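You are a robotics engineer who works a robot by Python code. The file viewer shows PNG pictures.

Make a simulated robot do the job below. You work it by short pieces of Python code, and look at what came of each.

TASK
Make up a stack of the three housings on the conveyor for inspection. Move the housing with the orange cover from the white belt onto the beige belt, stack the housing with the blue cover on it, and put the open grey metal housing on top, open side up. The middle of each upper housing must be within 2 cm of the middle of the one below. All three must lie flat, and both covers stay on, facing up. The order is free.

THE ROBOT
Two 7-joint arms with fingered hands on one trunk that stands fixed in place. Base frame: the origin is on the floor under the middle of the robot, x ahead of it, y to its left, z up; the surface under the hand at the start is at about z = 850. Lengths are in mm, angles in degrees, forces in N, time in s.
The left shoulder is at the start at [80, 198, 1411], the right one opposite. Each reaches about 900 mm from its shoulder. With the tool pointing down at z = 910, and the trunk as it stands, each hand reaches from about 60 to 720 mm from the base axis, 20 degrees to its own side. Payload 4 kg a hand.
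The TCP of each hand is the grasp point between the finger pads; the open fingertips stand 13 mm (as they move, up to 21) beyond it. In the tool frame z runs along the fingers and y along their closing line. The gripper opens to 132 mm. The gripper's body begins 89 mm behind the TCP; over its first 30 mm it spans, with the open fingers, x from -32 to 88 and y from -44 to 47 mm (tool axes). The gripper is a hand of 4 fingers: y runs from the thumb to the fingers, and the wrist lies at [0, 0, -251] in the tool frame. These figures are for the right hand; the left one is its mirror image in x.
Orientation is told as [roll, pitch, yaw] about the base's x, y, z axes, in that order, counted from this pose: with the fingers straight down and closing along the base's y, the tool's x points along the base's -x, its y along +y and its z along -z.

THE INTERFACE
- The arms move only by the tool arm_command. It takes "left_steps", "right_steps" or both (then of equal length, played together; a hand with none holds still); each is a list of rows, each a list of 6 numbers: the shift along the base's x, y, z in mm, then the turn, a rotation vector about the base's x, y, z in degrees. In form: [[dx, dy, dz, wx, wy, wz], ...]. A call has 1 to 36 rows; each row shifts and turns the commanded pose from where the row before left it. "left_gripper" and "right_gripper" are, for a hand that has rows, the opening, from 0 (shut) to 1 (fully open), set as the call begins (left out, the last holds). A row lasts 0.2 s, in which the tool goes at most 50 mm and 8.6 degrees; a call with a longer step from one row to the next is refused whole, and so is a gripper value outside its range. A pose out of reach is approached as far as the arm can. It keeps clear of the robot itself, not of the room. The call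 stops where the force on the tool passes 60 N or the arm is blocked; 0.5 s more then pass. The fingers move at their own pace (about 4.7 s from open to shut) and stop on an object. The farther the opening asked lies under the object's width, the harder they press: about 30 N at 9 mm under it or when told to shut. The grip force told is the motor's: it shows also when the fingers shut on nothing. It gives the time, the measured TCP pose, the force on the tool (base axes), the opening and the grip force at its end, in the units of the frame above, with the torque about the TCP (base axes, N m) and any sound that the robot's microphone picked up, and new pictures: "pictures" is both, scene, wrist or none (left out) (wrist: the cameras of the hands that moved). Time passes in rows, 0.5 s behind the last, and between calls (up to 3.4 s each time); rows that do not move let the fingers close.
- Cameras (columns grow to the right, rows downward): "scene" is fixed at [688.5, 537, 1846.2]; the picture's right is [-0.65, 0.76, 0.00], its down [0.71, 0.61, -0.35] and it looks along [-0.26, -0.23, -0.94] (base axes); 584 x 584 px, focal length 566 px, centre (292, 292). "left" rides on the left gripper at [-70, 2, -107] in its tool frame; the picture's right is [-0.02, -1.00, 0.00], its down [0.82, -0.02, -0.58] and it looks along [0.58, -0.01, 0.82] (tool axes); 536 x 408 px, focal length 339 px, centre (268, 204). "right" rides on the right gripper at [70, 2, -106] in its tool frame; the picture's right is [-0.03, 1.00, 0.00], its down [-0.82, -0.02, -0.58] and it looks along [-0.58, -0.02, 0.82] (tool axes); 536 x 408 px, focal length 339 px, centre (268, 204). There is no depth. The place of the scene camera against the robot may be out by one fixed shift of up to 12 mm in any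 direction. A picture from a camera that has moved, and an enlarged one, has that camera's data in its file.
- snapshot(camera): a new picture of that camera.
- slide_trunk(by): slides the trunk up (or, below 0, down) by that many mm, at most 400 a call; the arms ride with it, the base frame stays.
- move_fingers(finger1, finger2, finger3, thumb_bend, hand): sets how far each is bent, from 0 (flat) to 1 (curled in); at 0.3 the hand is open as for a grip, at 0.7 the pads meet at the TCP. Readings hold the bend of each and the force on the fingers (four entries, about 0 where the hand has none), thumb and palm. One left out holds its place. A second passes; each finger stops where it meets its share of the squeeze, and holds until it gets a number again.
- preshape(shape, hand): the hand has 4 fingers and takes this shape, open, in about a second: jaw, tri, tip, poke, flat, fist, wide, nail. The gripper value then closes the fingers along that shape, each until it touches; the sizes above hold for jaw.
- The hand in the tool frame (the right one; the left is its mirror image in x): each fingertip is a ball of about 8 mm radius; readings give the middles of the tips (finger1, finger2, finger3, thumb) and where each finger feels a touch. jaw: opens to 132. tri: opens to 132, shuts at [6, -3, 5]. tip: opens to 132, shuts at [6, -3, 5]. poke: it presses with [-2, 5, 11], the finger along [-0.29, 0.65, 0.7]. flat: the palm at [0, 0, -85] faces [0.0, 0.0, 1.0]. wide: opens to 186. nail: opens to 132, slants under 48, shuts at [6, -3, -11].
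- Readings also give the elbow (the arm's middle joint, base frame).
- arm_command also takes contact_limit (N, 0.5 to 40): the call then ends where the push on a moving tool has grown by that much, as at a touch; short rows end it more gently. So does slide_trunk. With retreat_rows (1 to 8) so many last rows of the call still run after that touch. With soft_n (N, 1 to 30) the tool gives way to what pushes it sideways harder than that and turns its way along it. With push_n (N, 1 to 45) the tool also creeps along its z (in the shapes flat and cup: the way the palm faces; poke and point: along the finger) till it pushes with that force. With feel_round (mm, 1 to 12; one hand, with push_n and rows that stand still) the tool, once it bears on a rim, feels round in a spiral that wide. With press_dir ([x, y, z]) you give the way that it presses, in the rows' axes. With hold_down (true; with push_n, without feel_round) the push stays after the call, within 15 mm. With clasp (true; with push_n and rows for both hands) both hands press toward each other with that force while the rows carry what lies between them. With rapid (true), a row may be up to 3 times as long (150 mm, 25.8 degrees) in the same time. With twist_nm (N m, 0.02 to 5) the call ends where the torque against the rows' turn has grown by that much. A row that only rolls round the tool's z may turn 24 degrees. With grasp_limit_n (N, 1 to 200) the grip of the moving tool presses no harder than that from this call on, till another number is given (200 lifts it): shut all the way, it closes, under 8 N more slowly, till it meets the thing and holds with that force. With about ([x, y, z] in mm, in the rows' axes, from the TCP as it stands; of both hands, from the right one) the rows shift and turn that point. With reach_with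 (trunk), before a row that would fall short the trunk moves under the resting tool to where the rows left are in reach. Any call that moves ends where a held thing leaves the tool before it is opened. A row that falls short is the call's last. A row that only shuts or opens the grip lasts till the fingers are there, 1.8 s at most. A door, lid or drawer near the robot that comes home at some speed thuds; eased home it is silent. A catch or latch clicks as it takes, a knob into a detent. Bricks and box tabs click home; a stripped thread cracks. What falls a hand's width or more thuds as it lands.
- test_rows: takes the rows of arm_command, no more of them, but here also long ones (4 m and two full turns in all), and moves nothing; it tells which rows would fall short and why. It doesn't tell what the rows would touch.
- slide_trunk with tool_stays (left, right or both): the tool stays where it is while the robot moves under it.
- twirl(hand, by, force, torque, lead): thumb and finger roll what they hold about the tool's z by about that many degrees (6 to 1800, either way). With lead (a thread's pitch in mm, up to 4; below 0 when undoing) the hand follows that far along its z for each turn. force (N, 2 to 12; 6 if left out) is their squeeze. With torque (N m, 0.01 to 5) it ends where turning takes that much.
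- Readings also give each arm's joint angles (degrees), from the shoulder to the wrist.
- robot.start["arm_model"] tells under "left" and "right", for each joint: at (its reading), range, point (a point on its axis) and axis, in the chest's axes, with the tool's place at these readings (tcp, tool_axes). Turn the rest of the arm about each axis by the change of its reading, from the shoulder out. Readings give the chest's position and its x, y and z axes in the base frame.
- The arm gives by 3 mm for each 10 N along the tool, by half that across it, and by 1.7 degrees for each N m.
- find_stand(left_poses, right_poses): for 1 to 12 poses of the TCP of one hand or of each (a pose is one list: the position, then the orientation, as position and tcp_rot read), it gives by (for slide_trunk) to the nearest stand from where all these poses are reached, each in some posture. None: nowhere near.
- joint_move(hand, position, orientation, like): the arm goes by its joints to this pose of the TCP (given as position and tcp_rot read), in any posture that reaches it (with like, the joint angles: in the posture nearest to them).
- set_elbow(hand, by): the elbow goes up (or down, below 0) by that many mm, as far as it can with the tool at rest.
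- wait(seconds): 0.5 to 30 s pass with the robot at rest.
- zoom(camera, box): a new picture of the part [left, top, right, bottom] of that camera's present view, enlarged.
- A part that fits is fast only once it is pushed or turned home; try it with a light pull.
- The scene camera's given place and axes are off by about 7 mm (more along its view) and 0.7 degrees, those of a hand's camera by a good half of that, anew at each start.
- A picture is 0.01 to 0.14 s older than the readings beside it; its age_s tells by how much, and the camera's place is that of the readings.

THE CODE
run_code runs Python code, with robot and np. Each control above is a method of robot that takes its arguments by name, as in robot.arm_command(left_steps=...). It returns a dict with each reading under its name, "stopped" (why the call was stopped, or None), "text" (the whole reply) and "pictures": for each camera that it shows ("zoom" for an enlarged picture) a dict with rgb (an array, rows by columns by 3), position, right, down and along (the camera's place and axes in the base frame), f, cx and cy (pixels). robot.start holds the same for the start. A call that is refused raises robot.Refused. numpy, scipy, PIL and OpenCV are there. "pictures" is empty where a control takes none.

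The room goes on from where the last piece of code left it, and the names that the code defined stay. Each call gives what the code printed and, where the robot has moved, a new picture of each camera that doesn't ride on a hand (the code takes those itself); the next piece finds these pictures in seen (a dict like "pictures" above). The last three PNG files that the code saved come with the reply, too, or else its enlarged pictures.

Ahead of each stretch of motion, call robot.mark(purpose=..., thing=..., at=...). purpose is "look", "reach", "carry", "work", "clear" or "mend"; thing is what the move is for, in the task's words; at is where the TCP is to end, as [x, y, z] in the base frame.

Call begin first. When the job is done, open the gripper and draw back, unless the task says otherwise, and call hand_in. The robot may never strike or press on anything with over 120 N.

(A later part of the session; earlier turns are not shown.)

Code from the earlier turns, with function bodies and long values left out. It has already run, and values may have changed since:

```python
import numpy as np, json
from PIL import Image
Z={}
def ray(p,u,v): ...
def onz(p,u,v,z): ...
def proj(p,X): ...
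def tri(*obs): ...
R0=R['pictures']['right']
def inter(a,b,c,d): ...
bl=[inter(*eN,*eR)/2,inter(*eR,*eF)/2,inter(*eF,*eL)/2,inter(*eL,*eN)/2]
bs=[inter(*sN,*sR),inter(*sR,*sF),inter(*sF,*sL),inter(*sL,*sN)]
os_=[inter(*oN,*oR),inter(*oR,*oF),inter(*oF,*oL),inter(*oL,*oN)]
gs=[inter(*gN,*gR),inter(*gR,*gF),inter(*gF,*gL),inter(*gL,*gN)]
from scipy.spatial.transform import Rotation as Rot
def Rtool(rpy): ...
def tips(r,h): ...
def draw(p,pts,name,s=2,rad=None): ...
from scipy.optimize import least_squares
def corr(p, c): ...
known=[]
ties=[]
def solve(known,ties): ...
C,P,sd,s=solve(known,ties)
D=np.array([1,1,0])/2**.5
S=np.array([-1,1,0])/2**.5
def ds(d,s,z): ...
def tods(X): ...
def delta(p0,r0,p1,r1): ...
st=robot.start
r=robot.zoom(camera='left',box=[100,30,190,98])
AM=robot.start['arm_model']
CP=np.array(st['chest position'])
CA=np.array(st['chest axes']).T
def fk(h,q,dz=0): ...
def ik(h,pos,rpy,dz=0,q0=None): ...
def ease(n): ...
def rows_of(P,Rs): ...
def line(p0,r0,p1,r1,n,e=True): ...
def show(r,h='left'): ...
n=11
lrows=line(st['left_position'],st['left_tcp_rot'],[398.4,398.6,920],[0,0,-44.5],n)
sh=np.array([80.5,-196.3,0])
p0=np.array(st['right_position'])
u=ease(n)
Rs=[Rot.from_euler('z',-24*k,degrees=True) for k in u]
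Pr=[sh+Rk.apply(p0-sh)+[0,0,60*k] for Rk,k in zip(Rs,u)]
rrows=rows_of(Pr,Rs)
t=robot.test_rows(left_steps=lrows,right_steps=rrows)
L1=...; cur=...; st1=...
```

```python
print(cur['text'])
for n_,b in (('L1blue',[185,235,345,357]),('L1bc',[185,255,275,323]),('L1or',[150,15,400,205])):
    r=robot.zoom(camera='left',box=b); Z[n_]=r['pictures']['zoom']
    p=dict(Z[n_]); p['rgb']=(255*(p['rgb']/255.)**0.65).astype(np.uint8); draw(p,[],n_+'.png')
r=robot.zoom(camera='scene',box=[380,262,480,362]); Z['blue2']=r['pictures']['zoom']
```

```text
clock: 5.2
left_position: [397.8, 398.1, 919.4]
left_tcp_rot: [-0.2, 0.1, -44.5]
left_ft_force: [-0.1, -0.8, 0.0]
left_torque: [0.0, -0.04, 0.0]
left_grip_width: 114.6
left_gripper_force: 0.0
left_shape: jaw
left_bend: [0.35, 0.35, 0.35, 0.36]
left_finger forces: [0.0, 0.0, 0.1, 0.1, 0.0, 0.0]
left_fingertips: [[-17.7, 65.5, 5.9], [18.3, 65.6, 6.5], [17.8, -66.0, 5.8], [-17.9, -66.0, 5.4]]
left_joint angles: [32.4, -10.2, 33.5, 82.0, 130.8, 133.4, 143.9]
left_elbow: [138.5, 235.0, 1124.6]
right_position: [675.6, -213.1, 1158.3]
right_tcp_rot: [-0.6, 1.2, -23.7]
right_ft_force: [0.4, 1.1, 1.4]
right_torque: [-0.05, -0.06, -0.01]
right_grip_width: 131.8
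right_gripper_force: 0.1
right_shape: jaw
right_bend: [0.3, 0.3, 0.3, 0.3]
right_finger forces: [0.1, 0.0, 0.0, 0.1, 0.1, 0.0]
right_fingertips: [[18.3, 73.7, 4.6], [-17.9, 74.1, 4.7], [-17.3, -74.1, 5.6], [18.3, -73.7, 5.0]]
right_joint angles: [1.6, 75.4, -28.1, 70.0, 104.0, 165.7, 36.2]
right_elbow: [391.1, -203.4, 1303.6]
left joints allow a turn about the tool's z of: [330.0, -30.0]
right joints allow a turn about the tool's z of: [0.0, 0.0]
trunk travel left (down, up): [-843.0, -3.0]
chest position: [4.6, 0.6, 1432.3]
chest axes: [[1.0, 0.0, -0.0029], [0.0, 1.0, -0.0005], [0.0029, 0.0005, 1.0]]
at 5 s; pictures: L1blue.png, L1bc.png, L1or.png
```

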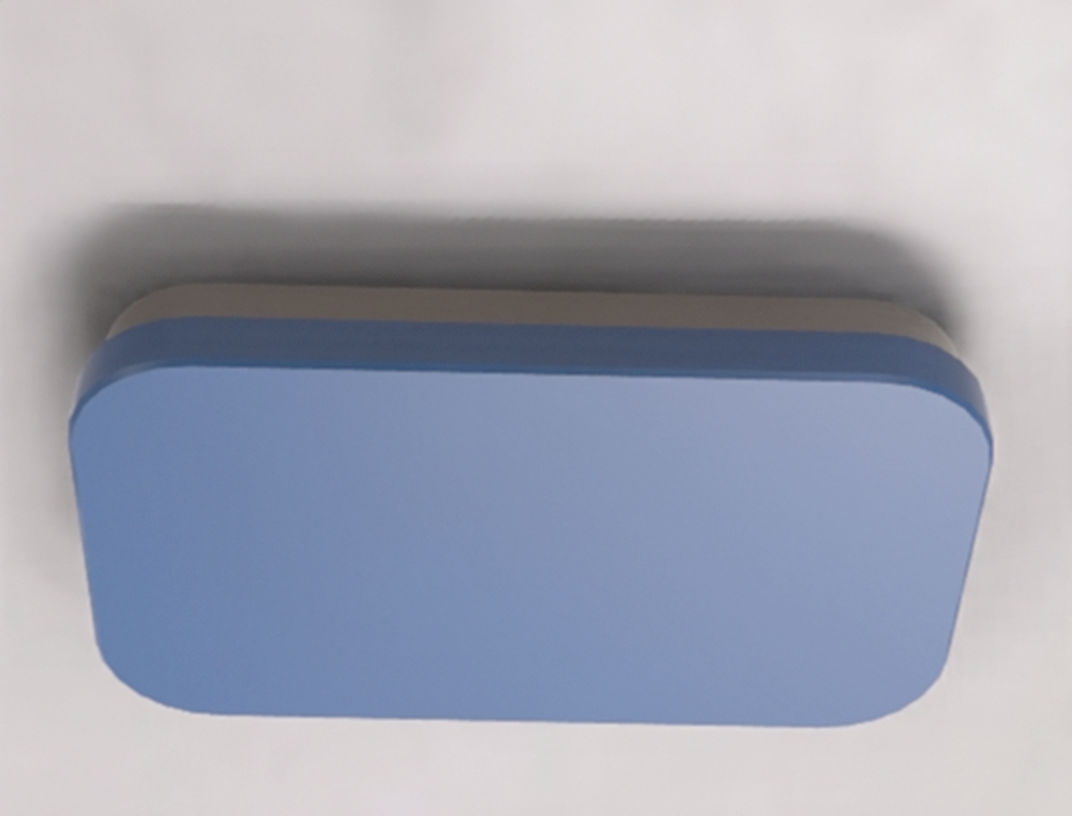

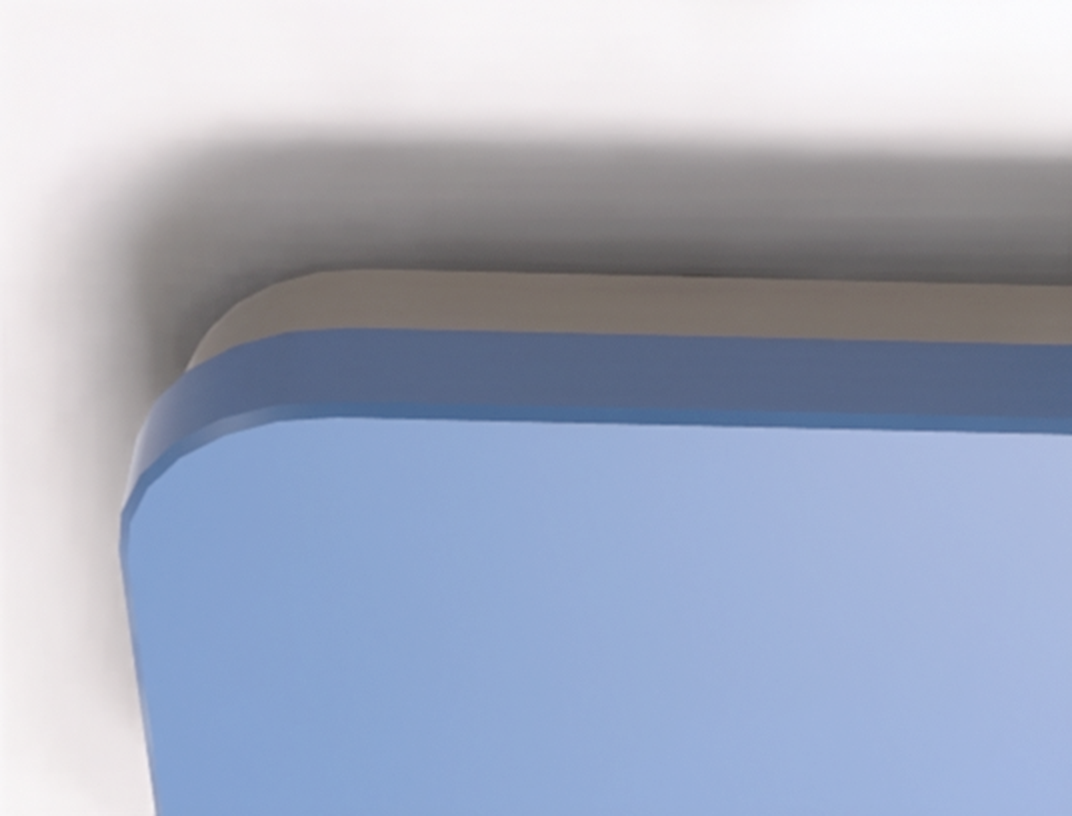

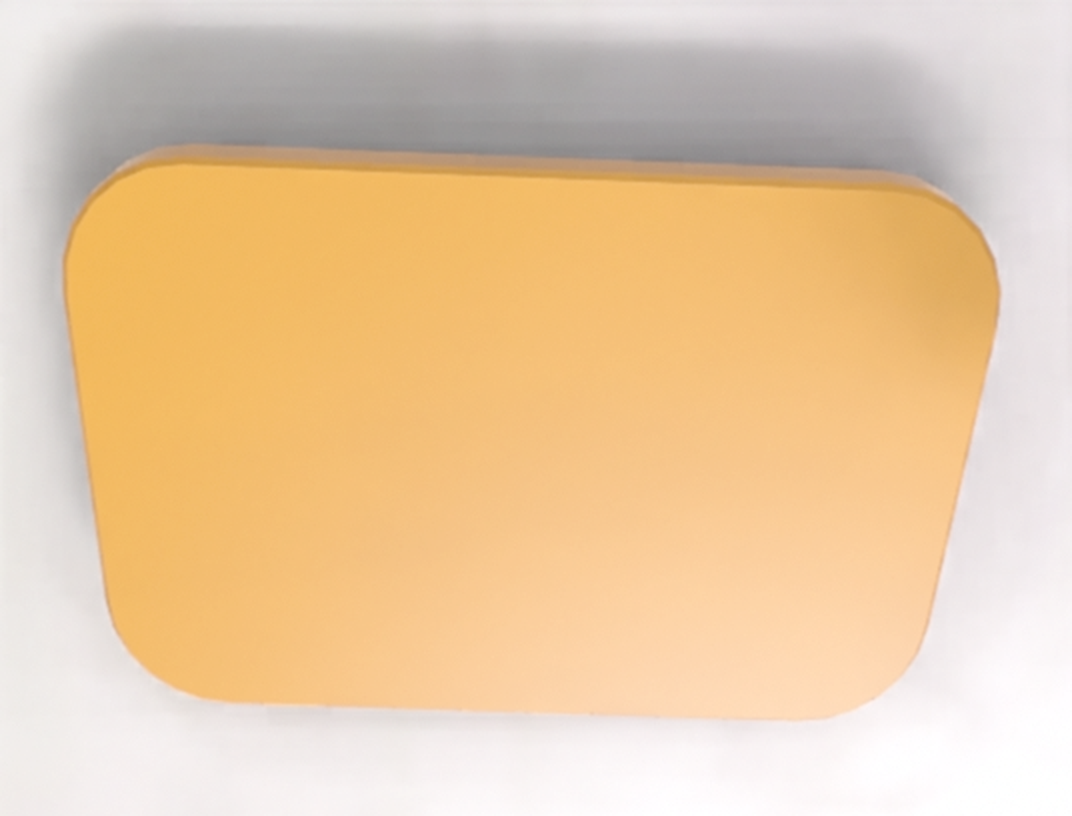

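```python
# corners order: (far d,-s),(near d,-s),(near d,+s),(far d,+s)
def quad(eN,eR,eF,eL,k=2): return [inter(*eN,*eR)/k,inter(*eR,*eF)/k,inter(*eF,*eL)/k,inter(*eL,*eN)/k]
b1=quad(((74,440),(99,635)),((200,366),(870,380)),((988,460),(948,650)),((210,713),(830,726)))
o1=quad(((69,280),(109,595)),((200,164),(880,187)),((995,305),(931,618)),((230,700),(810,718)))
o0=inter((164,0),(369,257),(562,254),(839,0))/2
ties2=[list(t) for t in ties]
for i in range(4): ties2[i].append(('L',Z['L1blue'],b1[i],2))
ties2[4]=[('L',Z['Lor'],o0,2),('S',Z['orange'],os_[2],1.5),('L',Z['L1or'],o1[2],2)]
for i in (0,1,3): ties2.append([('S',Z['orange'],os_[i],1.5),('L',Z['L1or'],o1[i],2)])
T1=tips(st1,'left')
known2=[k for k in known]
for X,uv in zip(T1,[(186,259),(234,429),(869,444),(935,282)]): known2.append(('L',L1,X,np.array(uv)/2,3))
C,P,sd,s=solve(known2,ties2);print(C,s.cost);print(np.hstack([tods(P),sd]))
def rect(p,c,z,cam):
    P=np.array([onz(corr(p,C[cam]),*a,z) for a in c]);v=(P[0]-P[1])+(P[3]-P[2]);w=(P[3]-P[0])+(P[2]-P[1])
    return P.mean(0),tods(P.mean(0)),np.linalg.norm(P-np.roll(P,1,0),axis=1),round(np.degrees(np.arctan2(v[1],v[0])),1),round(np.degrees(np.arctan2(w[1],w[0])),1)
for z in (861,863,865):
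    print(z);print(' o L1',*rect(Z['L1or'],o1,z,'L'));print(' o S ',*rect(Z['orange'],os_,z,'S'));print(' b L1',*rect(Z['L1blue'],b1,z,'L'));print(' b L0',*rect(Z['Lblue'],bl,z,'L'));print(' b S ',*rect(Z['blue'],bs,z,'S'))
draw(corr(L1,C['L']),T1,'l.png',rad=8)
R1=st1['pictures']['right']
print('wall foot',tods(onz(corr(R1,C['R']),248,212,850)),tods(onz(corr(R1,C['R']),410,261,850)))
```

```text
{'S': array([-9.6, -1.4, -7.6, -0.4, -0. ,  0. ]), 'L': array([-3.4,  2.6,  2.6, -0. , -0. , -0.2]), 'R': array([ 2.2, -3.8, -7.7, -0.4, -0.1, -0.1])} 26.048376239042362
[[ 615.7  128.5  859.1    0.6    0.8    1.1]
 [ 512.   125.9  861.1    0.8    0.6    1.3]
 [ 511.3  193.8  859.     1.     0.8    1.4]
 [ 615.6  194.5  859.1    0.8    0.9    1.2]
 [ 511.8   32.4  860.9    0.6    0.5    1.5]
 [ 438.9 -396.8  858.     0.9    1.2    3.3]
 [ 481.5 -397.9  855.9    0.9    1.1    2.9]
 [ 490.9 -407.2  863.2    1.     1.2    3.1]
 [ 697.  -390.3  847.5    1.8    1.6    3.8]
 [ 761.9 -512.1  861.5    2.2    1.6    3.4]
 [ 615.5  -33.1  860.1    0.5    0.6    1.5]
 [ 512.8  -33.9  861.5    2.2    0.9    6.1]
 [ 615.9   33.1  859.9    0.6    0.7    1.4]]
861
 o L1 [399.2 398.2 861. ] [563.9  -0.7 861. ] [ 65.7 102.3  66.3 104.2] 45.1 135.5
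 o S  [399.  398.7 861. ] [564.   -0.2 861. ] [ 66.1 103.5  66.6 103.7] 45.3 134.8
 b L1 [286.6 510.7 861. ] [563.8 158.4 861. ] [ 64.5 102.1  65.1 103. ] 45.0 135.2
 b L0 [285.1 511.4 861. ] [563.2 160.  861. ] [ 66.3 104.8  66.4 104.6] 46.1 135.1
 b S  [285.6 512.1 861. ] [564.  160.2 861. ] [ 65.5 104.3  67.3 103.4] 45.7 134.8
863
 o L1 [399.8 397.7 863. ] [563.9  -1.5 863. ] [ 64.9 101.1  65.5 103. ] 45.1 135.5
 o S  [399.6 398.9 863. ] [564.7  -0.5 863. ] [ 66.  103.3  66.5 103.5] 45.3 134.8
 b L1 [288.6 508.8 863. ] [563.8 155.7 863. ] [ 63.7 100.9  64.3 101.7] 45.0 135.2
 b L0 [285.9 510.7 863. ] [563.3 158.9 863. ] [ 65.8 104.   65.8 103.7] 46.1 135.1
 b S  [286.4 512.1 863. ] [564.6 159.6 863. ] [ 65.4 104.   67.2 103.2] 45.7 134.8
865
 o L1 [400.5 397.2 865. ] [564.   -2.3 865. ] [ 64.1  99.8  64.7 101.7] 45.1 135.5
 o S  [400.2 399.2 865. ] [565.3  -0.7 865. ] [ 65.9 103.1  66.4 103.3] 45.3 134.8
 b L1 [290.6 506.9 865. ] [563.9 152.9 865. ] [ 62.9  99.6  63.5 100.5] 45.0 135.2
 b L0 [286.8 510.  865. ] [563.4 157.9 865. ] [ 65.3 103.1  65.3 102.9] 46.1 135.1
 b S  [287.2 512.2 865. ] [565.3 159.1 865. ] [ 65.2 103.8  67.1 103. ] 45.7 134.8
wall foot [ 374.1 -856.9  850. ] [ 663.  -859.2  850. ]
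at 5 s; pictures: l.png
```

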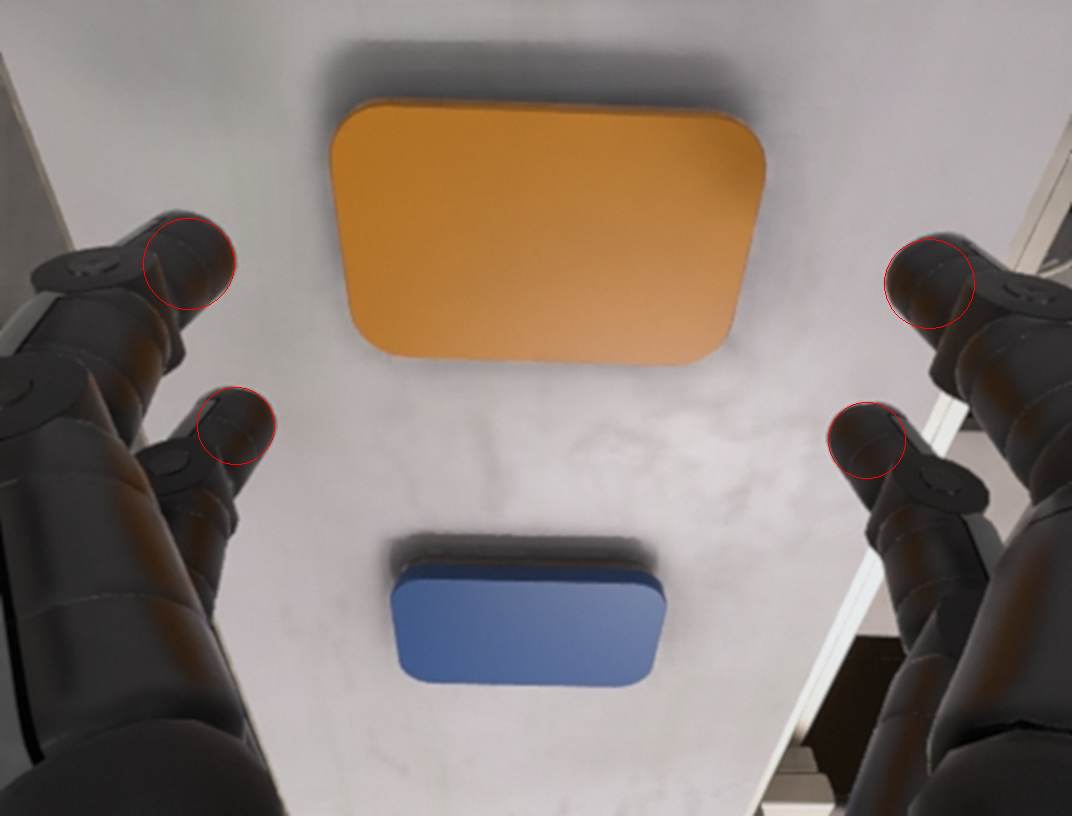

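```python
robot.mark(purpose='reach',thing='housing with the orange cover',at=[398.8,398.8,864])
cur=robot.slide_trunk(by=-180,tool_stays='left');print(cur['text'])
```

```text
clock: 9.1
left_position: [397.4, 398.1, 919.7]
left_tcp_rot: [-0.2, 0.0, -44.5]
left_ft_force: [0.3, 0.7, -0.7]
left_torque: [-0.01, 0.0, 0.02]
left_grip_width: 114.6
left_gripper_force: 0.1
left_shape: jaw
left_bend: [0.35, 0.35, 0.35, 0.36]
left_finger forces: [0.1, 0.0, 0.1, 0.0, 0.0, 0.0]
left_fingertips: [[-17.7, 65.5, 5.9], [18.3, 65.6, 6.5], [17.8, -66.0, 5.8], [-17.9, -66.0, 5.4]]
left_joint angles: [32.4, -27.4, 88.4, 57.3, 104.7, 165.1, 117.8]
left_elbow: [152.1, 244.4, 1059.2]
right_position: [676.5, -213.4, 979.7]
right_tcp_rot: [-0.6, 1.1, -23.7]
right_ft_force: [0.1, -0.4, 0.4]
right_torque: [-0.02, 0.01, 0.0]
right_grip_width: 131.8
right_gripper_force: 0.1
right_shape: jaw
right_bend: [0.3, 0.3, 0.3, 0.3]
right_finger forces: [0.0, 0.1, 0.0, 0.1, 0.1, 0.0]
right_fingertips: [[18.3, 73.7, 4.6], [-17.9, 74.1, 4.7], [-17.3, -74.1, 5.6], [18.3, -73.7, 5.0]]
right_joint angles: [1.6, 67.3, -14.1, 64.3, 103.9, 165.8, 36.1]
right_elbow: [389.8, -206.8, 1122.4]
trunk travel left (down, up): [-663.0, 177.0]
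chest position: [3.5, -0.1, 1258.8]
chest axes: [[1.0, 0.0, -0.0027], [0.0, 1.0, -0.0004], [0.0027, 0.0004, 1.0]]
at 9 s; pictures: scene
```

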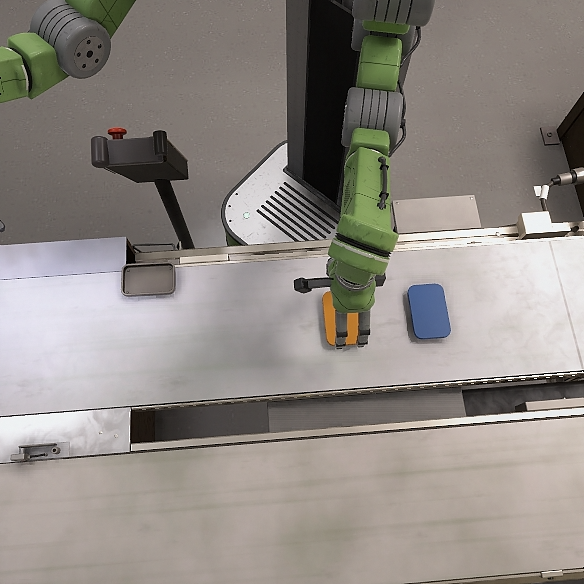

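```python
def go(p1,r1,n,**kw):
    global cur
    cur=robot.arm_command(left_steps=line(cur['left_position'],cur['left_tcp_rot'],p1,r1,n),**kw);return cur
rows=line(cur['left_position'],cur['left_tcp_rot'],ds(564,-0.3,869),[0,0,-44.8],7)+[[0,0,-1.0,0,0,0]]*10
cur=robot.arm_command(left_steps=rows,contact_limit=3,pictures='wrist');show(cur)
L2=cur['pictures']['left'];st2=cur;draw(corr(L2,C['L']),tips(cur,'left'),'l.png',rad=8)
```

```text
t 13.8 stop stopped in row 17 (left hand): the force on the tool changed by as much as was asked; the commanded pose now lies on the row's line, as far along as the tool got
 pos [400.4, 398.3, 862.5] ds [564.8  -1.5 862.5] rot [0.0, 0.1, -44.5] F [-0.3, -0.3, -0.5] T [0.01, 0.0, 0.0]
 grip 114.6 0.1 [0.1, 0.0, 0.1, 0.0, 0.0, 0.0] q [32.3, -25.1, 74.9, 63.7, 118.8, 149.3, 132.0] elbow [ 275.8   65.1 1026.4] chest [3.9, -0.6, 1259.7]
 tips [[-17.7, 65.5, 5.9], [18.3, 65.6, 6.5], [17.9, -65.9, 5.5], [-17.9, -66.0, 5.4]] z [856.6 856.  857.  857.1]
at 14 s; pictures: scene, l.png
```

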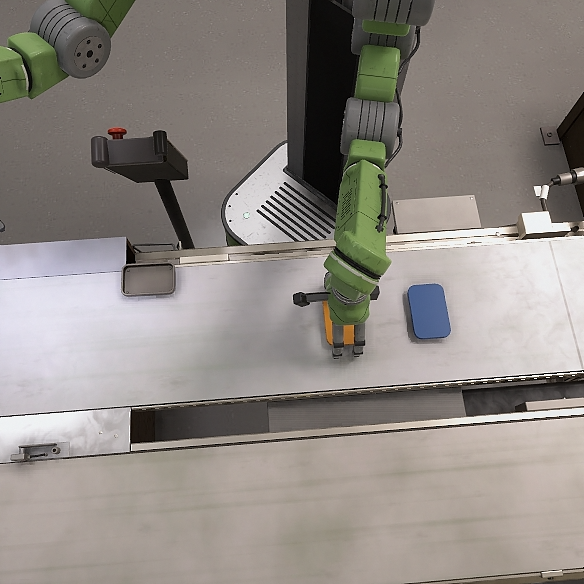

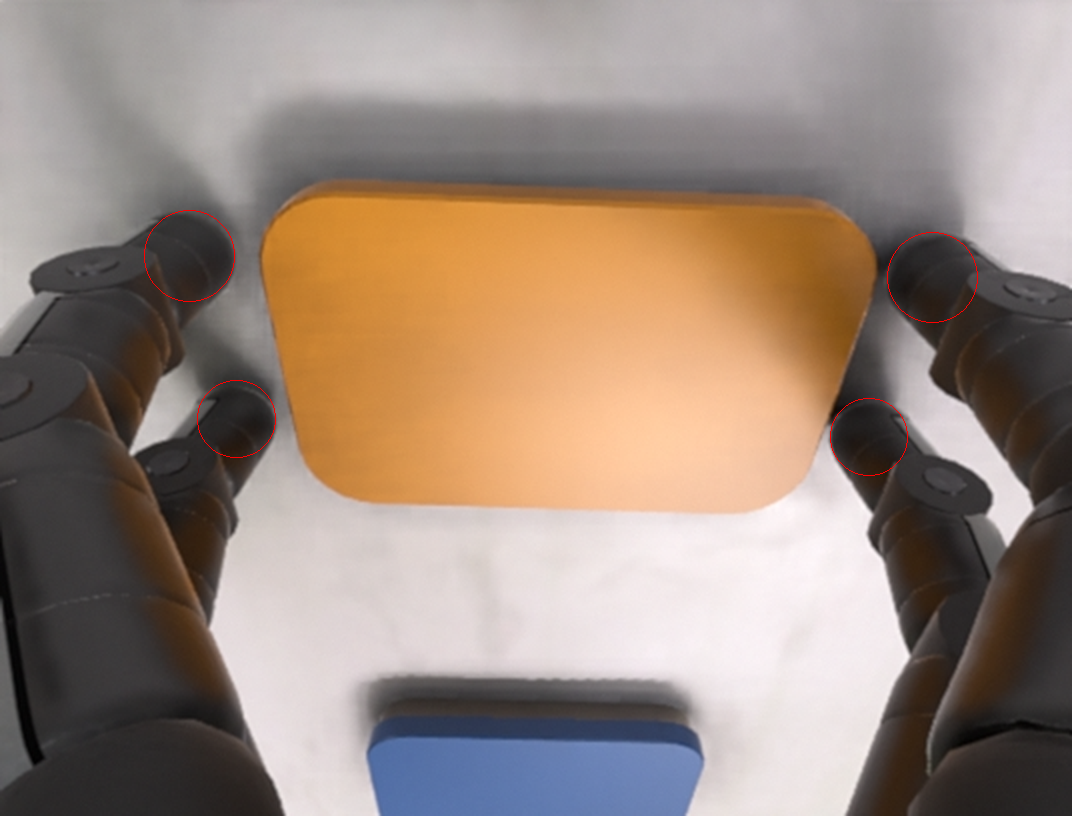

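```python
r=robot.zoom(camera='left',box=[200,50,340,156]); Z['pre']=r['pictures']['zoom']
cur=robot.arm_command(left_steps=[[*ds(-0.5,1.0,0.5),0,0,0]]+[[0]*6]*3,left_gripper=0.6,grasp_limit_n=15,pictures='wrist');show(cur)
st3=cur;L3=cur['pictures']['left'];draw(L3,[],'l.png')
if 98<cur['left_grip_width']<108 and cur['left_gripper_force']>8:
    robot.mark(purpose='carry',thing='housing with the orange cover',at=list(ds(817,83,864)))
    cur=robot.arm_command(left_steps=[[0,0,1.5,0,0,0],[0,0,2,0,0,0]],pictures='wrist');show(cur)
    st4=cur;L4=cur['pictures']['left'];draw(L4,[],'l2.png')
    r=robot.zoom(camera='left',box=[200,50,340,156]); Z['post']=r['pictures']['zoom']
    Image.fromarray(np.hstack([Z['pre']['rgb'],Z['post']['rgb']])).save('c.png')
```

```text
t 15.0 stop None
 pos [399.9, 398.8, 864.3] ds [564.8  -0.8 864.3] rot [0.1, 0.0, -44.5] F [0.5, 0.0, 1.3] T [-0.01, -0.02, 0.02]
 grip 100.5 15.0 [12.6, 12.7, 14.2, 0.0, 11.7, 0.0] q [32.4, -25.4, 75.2, 63.8, 118.7, 149.4, 131.8] elbow [ 273.2   65.2 1025. ] chest [3.7, -0.7, 1259.8]
 tips [[-17.9, 56.1, 5.4], [17.5, 57.6, 6.9], [17.8, -57.8, 5.5], [-18.5, -58.2, 5.0]] z [859.  857.5 858.7 859.2]
  left_mean force: [-0.35, 0.0, 0.79]
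  left_touch: [[-18.1, 52.2, 5.8], [18.6, 52.1, 6.4], [17.6, -53.1, 5.8], [-17.4, -53.0, 3.9]]
  right_mean force: [-0.12, -0.19, 0.07]
t 15.7 stop None
 pos [398.2, 397.2, 866.2] ds [562.4  -0.7 866.2] rot [0.0, 0.0, -44.5] F [0.2, 0.3, -0.5] T [0.03, 0.0, -0.02]
 grip 99.9 14.8 [12.4, 12.7, 13.5, 0.0, 11.7, 0.0] q [32.3, -25.6, 75.7, 63.6, 118.3, 149.9, 131.4] elbow [ 270.6   68.1 1030.9] chest [3.9, -0.5, 1259.7]
 tips [[-17.5, 57.5, 5.9], [17.5, 57.6, 6.9], [18.2, -58.1, 4.9], [-18.5, -58.2, 5.0]] z [860.3 859.3 861.3 861.2]
  left_touch: [[-18.0, 51.1, 6.0], [17.5, 52.4, 6.0], [18.1, -53.3, 4.8], [-18.5, -52.9, 3.6]]
at 16 s; pictures: scene, l.png, l2.png, c.png
```

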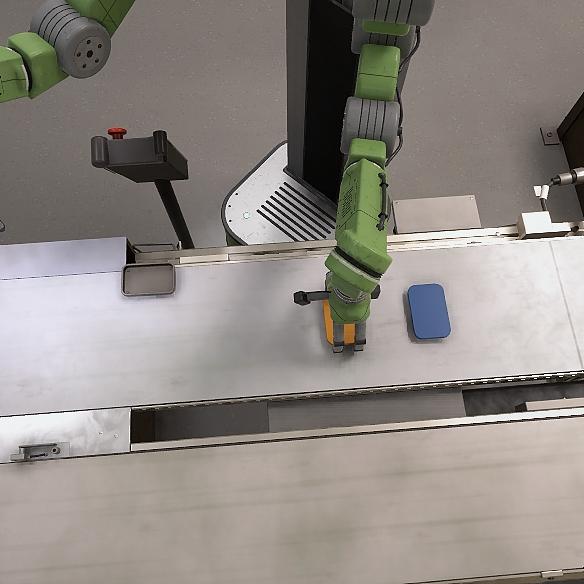

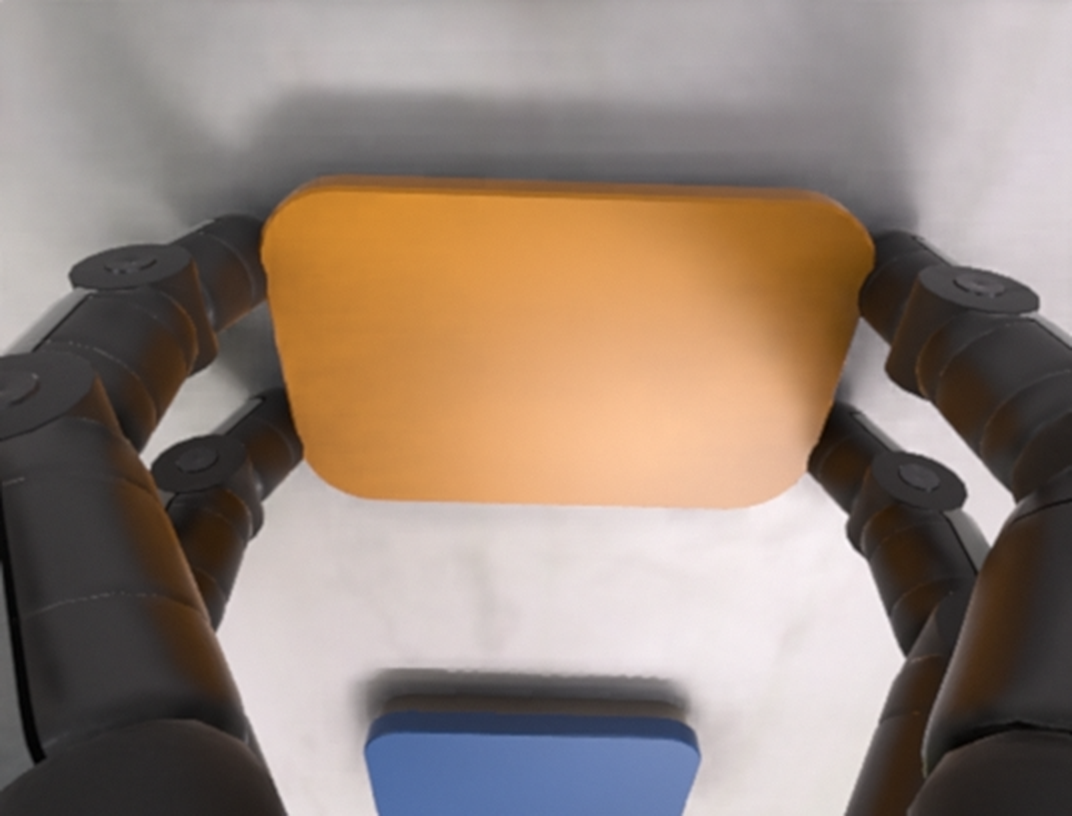

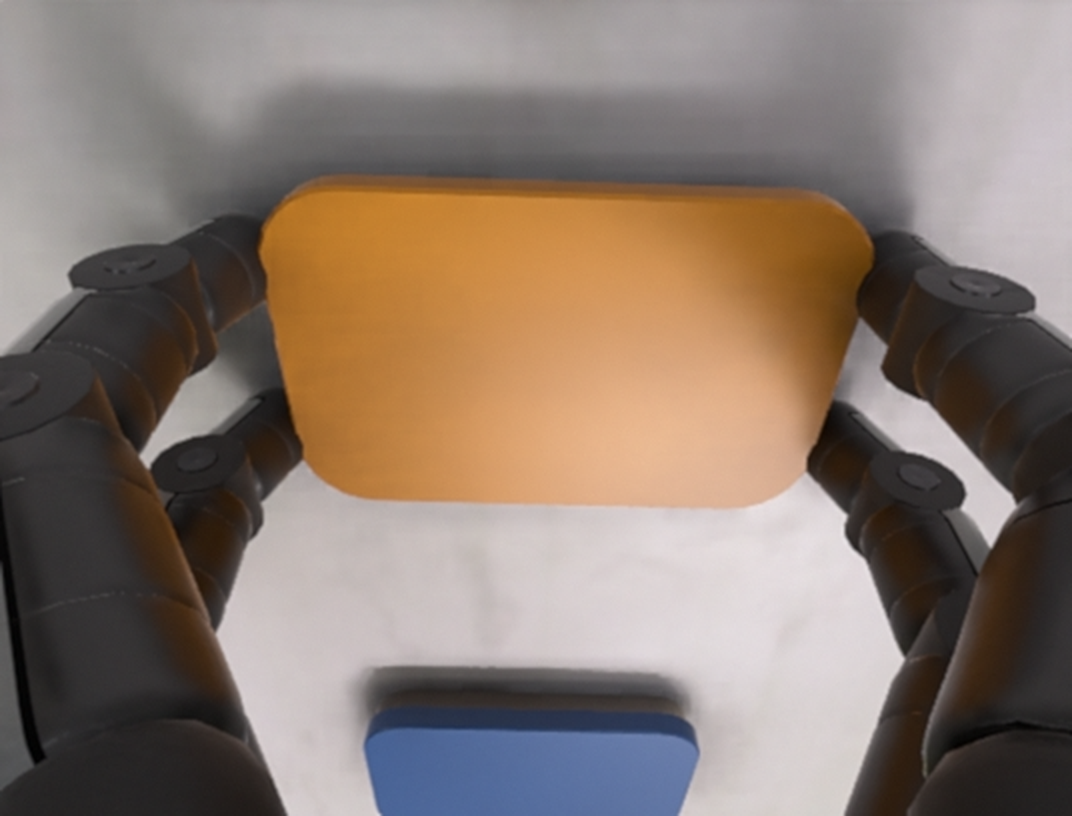

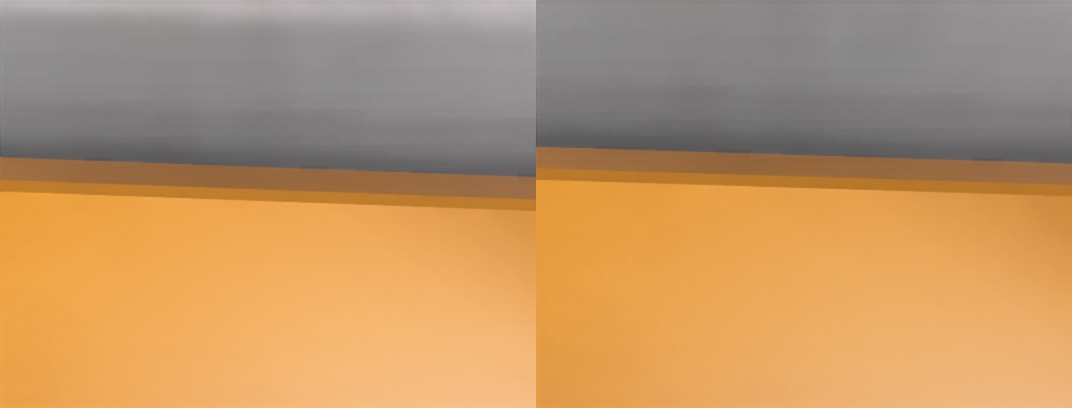

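```python
cur=robot.wait(seconds=1.5);show(cur)
def sm(t): t=np.clip(t,0,1);return t*t*(3-2*t)
def arc(p0,r0,p1,r1,ztop,n,a=0.12,b=0.92,up=0.35,dn=0.7):
    t=np.linspace(0,1,n+1);p0=np.array(p0,float);p1=np.array(p1,float);u=sm((t-a)/(b-a))
    P=p0+np.outer(u,p1-p0);P[:,2]=p0[2]+(ztop-p0[2])*sm(t/up)+(p1[2]-ztop)*sm((t-dn)/(1-dn))
    w=np.array(delta(p0,r0,p1,r1)[3:]);Rs=[Rot.from_rotvec(w*k,degrees=True) for k in u]
    rows=rows_of(P,Rs);A=np.array(rows);print('max step',np.linalg.norm(A[:,:3],axis=1).max().round(1),np.linalg.norm(A[:,3:],axis=1).max().round(1))
    return rows
for d in (815,820,825):
    rows=arc(cur['left_position'],cur['left_tcp_rot'],ds(d,83,880),[0,0,-135],905,22)
    print(d,robot.test_rows(left_steps=rows+[[0,0,-10,0,0,0]]*2)['text'])
pe=corr(Z['edge'],C['S'])
for z in (840,848,856):
    print(z,[tods(onz(pe,u/2,v/2,z)) for u,v in ((0,756),(1167,659),(0,729),(0,657),(0,292))])
```

```text
t 17.2 stop None
 pos [398.5, 398.3, 867.4] ds [563.4  -0.1 867.4] rot [0.0, 0.0, -44.5] F [0.1, 0.0, -1.6] T [-0.01, -0.03, 0.02]
 grip 99.9 15.1 [12.4, 12.8, 13.5, 0.1, 11.5, 0.0] q [32.4, -25.6, 75.8, 63.6, 118.3, 149.9, 131.4] elbow [ 270.6   68.1 1030.9] chest [3.9, -0.6, 1259.7]
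 tips [[-17.5, 57.5, 5.9], [17.5, 57.6, 6.9], [18.2, -58.1, 4.9], [-18.5, -58.2, 5.0]] z [861.5 860.5 862.5 862.4]
  left_mean force: [0.05, 0.12, -0.95]
  left_touch: [[-18.6, 51.0, 6.4], [18.1, 51.6, 6.0], [18.8, -52.9, 4.1], [-17.9, -53.3, 3.8]]
  right_mean force: [0.2, -0.01, 0.05]
max step 22.6 7.7
815 every row is in reach
left fingertips at the last pose, as now bent (base frame): [[544.0, 582.0, 854.0], [570.0, 607.0, 854.0], [489.0, 689.0, 853.0], [463.0, 663.0, 853.0]]
max step 23.0 7.7
820 every row is in reach
left fingertips at the last pose, as now bent (base frame): [[548.0, 585.0, 854.0], [574.0, 611.0, 854.0], [493.0, 692.0, 853.0], [467.0, 667.0, 853.0]]
max step 23.4 7.7
825 every row is in reach
left fingertips at the last pose, as now bent (base frame): [[552.0, 589.0, 854.0], [577.0, 614.0, 854.0], [496.0, 696.0, 853.0], [471.0, 670.0, 853.0]]
840 [array([775.3, -44.1, 840. ]), array([774.8, 167.3, 840. ]), array([770.6, -43.6, 840. ]), array([758. , -42.3, 840. ]), array([692.5, -35.7, 840. ])]
848 [array([776. , -44.7, 848. ]), array([775.5, 165. , 848. ]), array([771.4, -44.2, 848. ]), array([758.9, -42.9, 848. ]), array([693.9, -36.3, 848. ])]
856 [array([776.8, -45.2, 856. ]), array([776.3, 162.8, 856. ]), array([772.1, -44.8, 856. ]), array([759.8, -43.5, 856. ]), array([695.3, -37. , 856. ])]
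at 17 s; pictures: scene
```

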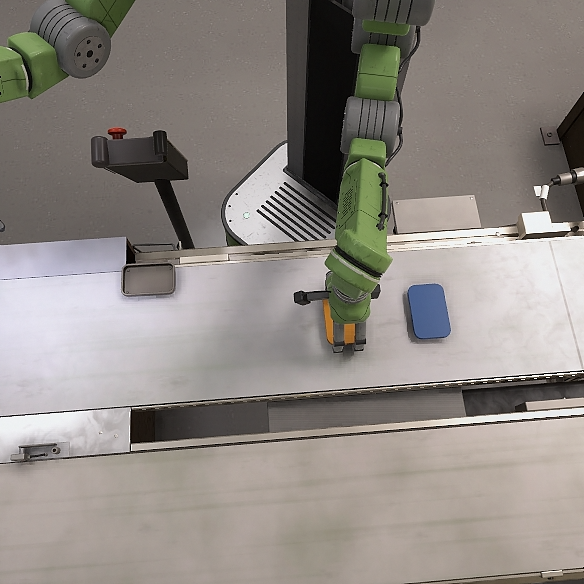

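```python
R0c=corr(R0,C['R'])
for z in (840,848,856): print(z,[tods(onz(R0c,u/2,v/2,z)) for u,v in ((1022,353),(1071,322),(1071,300),(810,488),(600,622))])
rows=arc(cur['left_position'],cur['left_tcp_rot'],ds(822,83,884),[0,0,-135],905,22)
robot.mark(purpose='carry',thing='housing with the orange cover',at=[float(a) for a in ds(822,83,863)])
cur=robot.arm_command(left_steps=rows,pictures='wrist');show(cur)
L5=cur['pictures']['left'];st5=cur;draw(L5,[],'l.png')
```

```text
840 [array([ 780.9, -314.4,  840. ]), array([ 780.6, -283.8,  840. ]), array([ 765.3, -277.7,  840. ]), array([ 782.9, -472.6,  840. ]), array([ 786. , -687.8,  840. ])]
848 [array([ 772.7, -315.5,  848. ]), array([ 772.5, -285.6,  848. ]), array([ 757.5, -279.6,  848. ]), array([ 774.7, -470.3,  848. ]), array([ 777.7, -680.9,  848. ])]
856 [array([ 764.6, -316.6,  856. ]), array([ 764.4, -287.3,  856. ]), array([ 749.7, -281.5,  856. ]), array([ 766.6, -468. ,  856. ]), array([ 769.5, -674. ,  856. ])]
max step 23.1 7.7
t 22.8 stop None
 pos [522.3, 639.6, 883.6] ds [821.6  82.9 883.6] rot [0.3, 0.2, -135.3] F [-1.1, -0.1, -0.9] T [0.04, -0.03, -0.01]
 grip 99.9 15.2 [12.5, 12.7, 13.4, 0.0, 11.6, 0.0] q [45.2, 58.3, 15.2, 19.3, 143.2, 113.1, 52.4] elbow [ 512.9   83.2 1158. ] chest [4.9, 3.0, 1259.1]
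 tips [[-17.5, 57.5, 5.9], [17.5, 57.6, 6.9], [18.2, -58.1, 4.9], [-18.5, -58.2, 5.0]] z [877.9 877.1 878.5 878.2]
  left_touch: [[-19.0, 51.3, 5.9], [18.6, 53.0, 5.9], [18.1, -53.4, 4.6], [-17.7, -52.8, 3.7]]
at 23 s; pictures: scene, l.png
```

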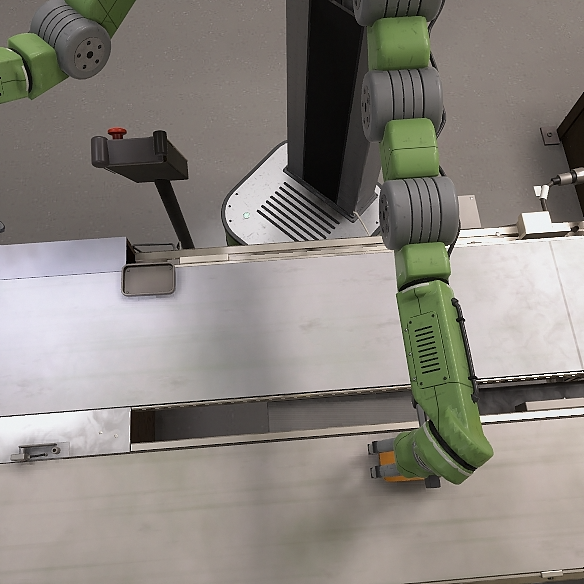

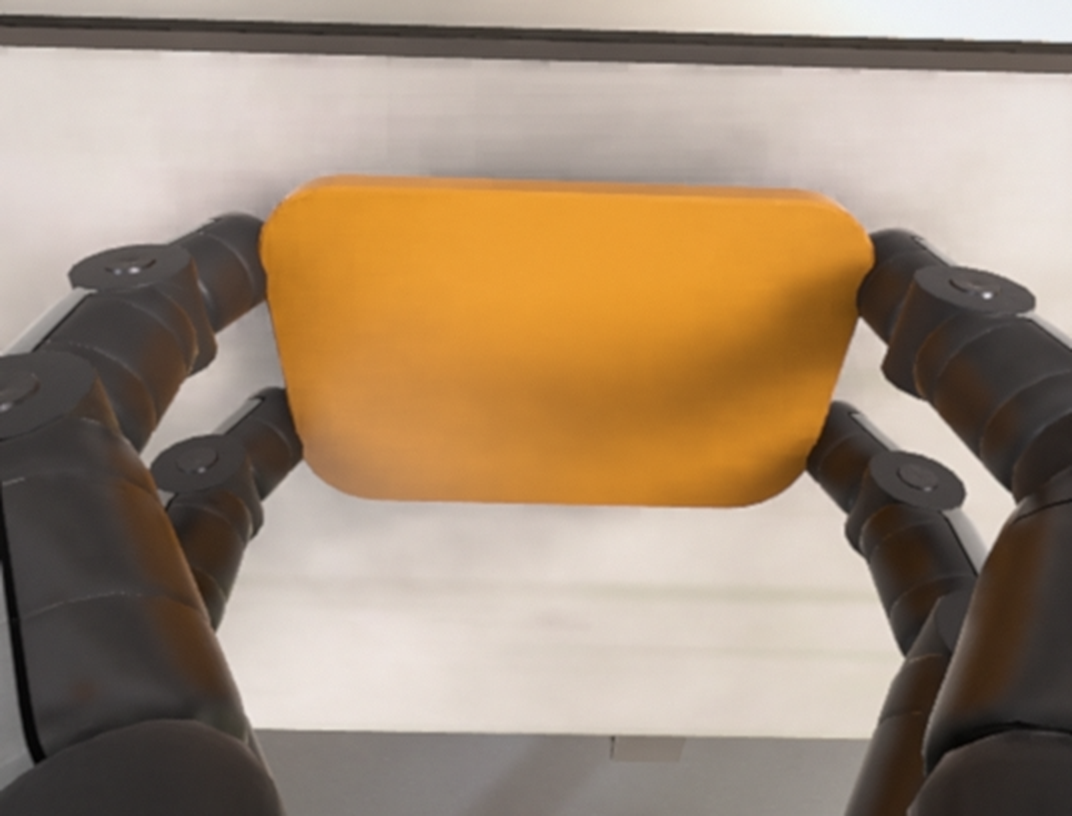

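```python
p=corr(L5,C['L'])
for z in (844,848,852): print(z,[tods(onz(p,u/2,v/2,z)) for u,v in ((0,45),(1071,72),(260,729),(860,737))])
rows=line(cur['left_position'],cur['left_tcp_rot'],ds(821.6,83,868),[0,0,-135],4)+[[0,0,-1.0,0,0,0]]*11
cur=robot.arm_command(left_steps=rows,contact_limit=3,pictures='wrist');show(cur)
draw(cur['pictures']['left'],[],'l.png');st6=cur
```

```text
844 [array([776.6, -25.3, 844. ]), array([776.3, 181.1, 844. ]), array([1019.8,  -27.3,  844. ]), array([1017.7,  213.1,  844. ])]
848 [array([776. , -22.4, 848. ]), array([775.7, 178.2, 848. ]), array([1012.5,  -24.4,  848. ]), array([1010.5,  209.3,  848. ])]
852 [array([775.5, -19.6, 852. ]), array([775.1, 175.4, 852. ]), array([1005.2,  -21.6,  852. ]), array([1003.2,  205.6,  852. ])]
t 25.8 stop stopped in row 12 (left hand): the force on the tool changed by as much as was asked; the commanded pose now lies on the row's line, as far along as the tool got
 pos [522.1, 640.5, 864.0] ds [822.1  83.7 864. ] rot [0.1, -0.2, -135.0] F [0.0, 0.2, 0.2] T [-0.03, 0.0, 0.03]
 grip 99.9 14.8 [12.4, 13.1, 13.5, 0.0, 11.6, 0.1] q [45.2, 61.5, 8.8, 19.1, 145.3, 108.6, 55.0] elbow [ 512.7   85.8 1157.4] chest [4.9, 3.2, 1259.1]
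 tips [[-17.5, 57.5, 5.9], [17.5, 57.6, 6.9], [18.2, -58.1, 4.9], [-18.5, -58.2, 5.0]] z [858.3 857.1 858.9 859. ]
  left_touch: [[-17.8, 51.0, 5.1], [18.3, 51.7, 6.4], [17.9, -52.6, 5.0], [-18.6, -52.9, 3.2]]
at 26 s; pictures: scene, l.png
```

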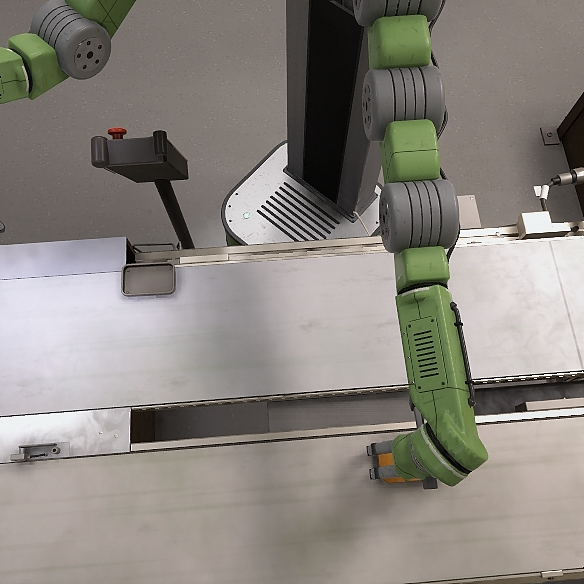

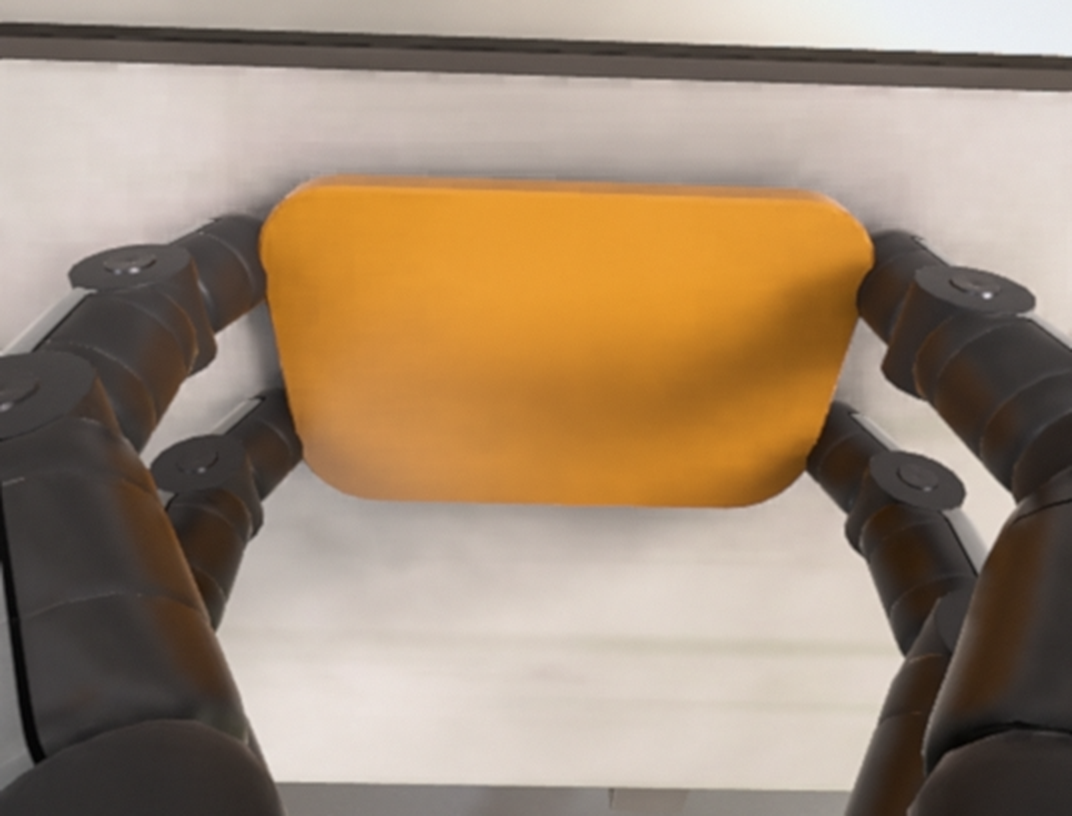

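```python
def release(thing,up=24,n=4,g=0.89):
    global cur
    p=np.array(cur['left_position'])
    robot.mark(purpose='clear',thing=thing,at=[float(a) for a in p+[0,0,up]])
    cur=robot.arm_command(left_steps=[[0]*6]*2+[[0,0,float(up*k),0,0,0] for k in np.diff(ease(n))],left_gripper=g,pictures='wrist');show(cur)
    return cur['pictures']['left']
L7=release('housing with the orange cover');draw(L7,[],'l.png')
rows=arc(cur['left_position'],cur['left_tcp_rot'],ds(563.8,160,886),[0,0,-45],900,17,a=0,b=1)
t=robot.test_rows(left_steps=rows);print(t['text'])
if 'short' not in t['text'] and cur['left_grip_width']>110:
    robot.mark(purpose='reach',thing='housing with the blue cover',at=[float(a) for a in ds(563.8,160,864)])
    cur=robot.arm_command(left_steps=rows,pictures='wrist');show(cur)
    L8=cur['pictures']['left'];st8=cur
    def outline(c,a,b,r=14):
        out=[]
        for sx,sy,a0 in ((1,1,0),(-1,1,90),(-1,-1,180),(1,-1,270)):
            for an in np.radians(a0+np.array([0,45,90])): out.append(ds(c[0]+sx*(a-r)+r*np.cos(an),c[1]+sy*(b-r)+r*np.sin(an),c[2]))
        return np.array(out)
    draw(corr(L8,C['L']),outline((563.8,160,860.5),51.8,33),'l2.png')
```

```text
t 28.4 stop None
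 pos [523.0, 640.6, 887.3] ds [822.8  83.2 887.3] rot [0.0, -0.1, -135.0] F [0.4, 0.0, 0.0] T [-0.01, 0.03, -0.02]
 grip 116.8 0.1 [0.0, 0.1, 0.1, 0.0, 0.0, 0.0] q [45.2, 59.4, 14.4, 19.2, 142.7, 113.6, 52.5] elbow [ 511.9   84.6 1162.6] chest [4.7, 2.9, 1259.1]
 tips [[-17.8, 66.7, 4.0], [18.9, 66.4, 5.3], [18.1, -66.9, 5.2], [-18.5, -67.3, 4.9]] z [883.3 882.  882.1 882.4]
max step 23.8 7.9
every row is in reach
left fingertips at the last pose, as now bent (base frame): [[345.0, 546.0, 881.0], [319.0, 571.0, 881.0], [225.0, 477.0, 881.0], [250.0, 451.0, 881.0]]
t 33.0 stop None
 pos [285.1, 510.7, 886.2] ds [562.7 159.5 886.2] rot [-0.4, -0.1, -44.9] F [-0.3, -0.5, -0.3] T [0.01, 0.02, 0.0]
 grip 116.8 0.0 [0.0, 0.1, 0.0, 0.0, 0.0, 0.0] q [57.1, -27.4, 82.5, 59.1, 116.4, 152.2, 104.4] elbow [ 275.4   98.2 1046.8] chest [2.1, 1.0, 1263.2]
 tips [[-17.8, 66.7, 4.0], [18.9, 66.4, 5.3], [18.1, -66.9, 5.2], [-18.5, -67.3, 4.9]] z [881.8 880.4 881.4 881.8]
at 33 s; pictures: scene, l.png, l2.png
```

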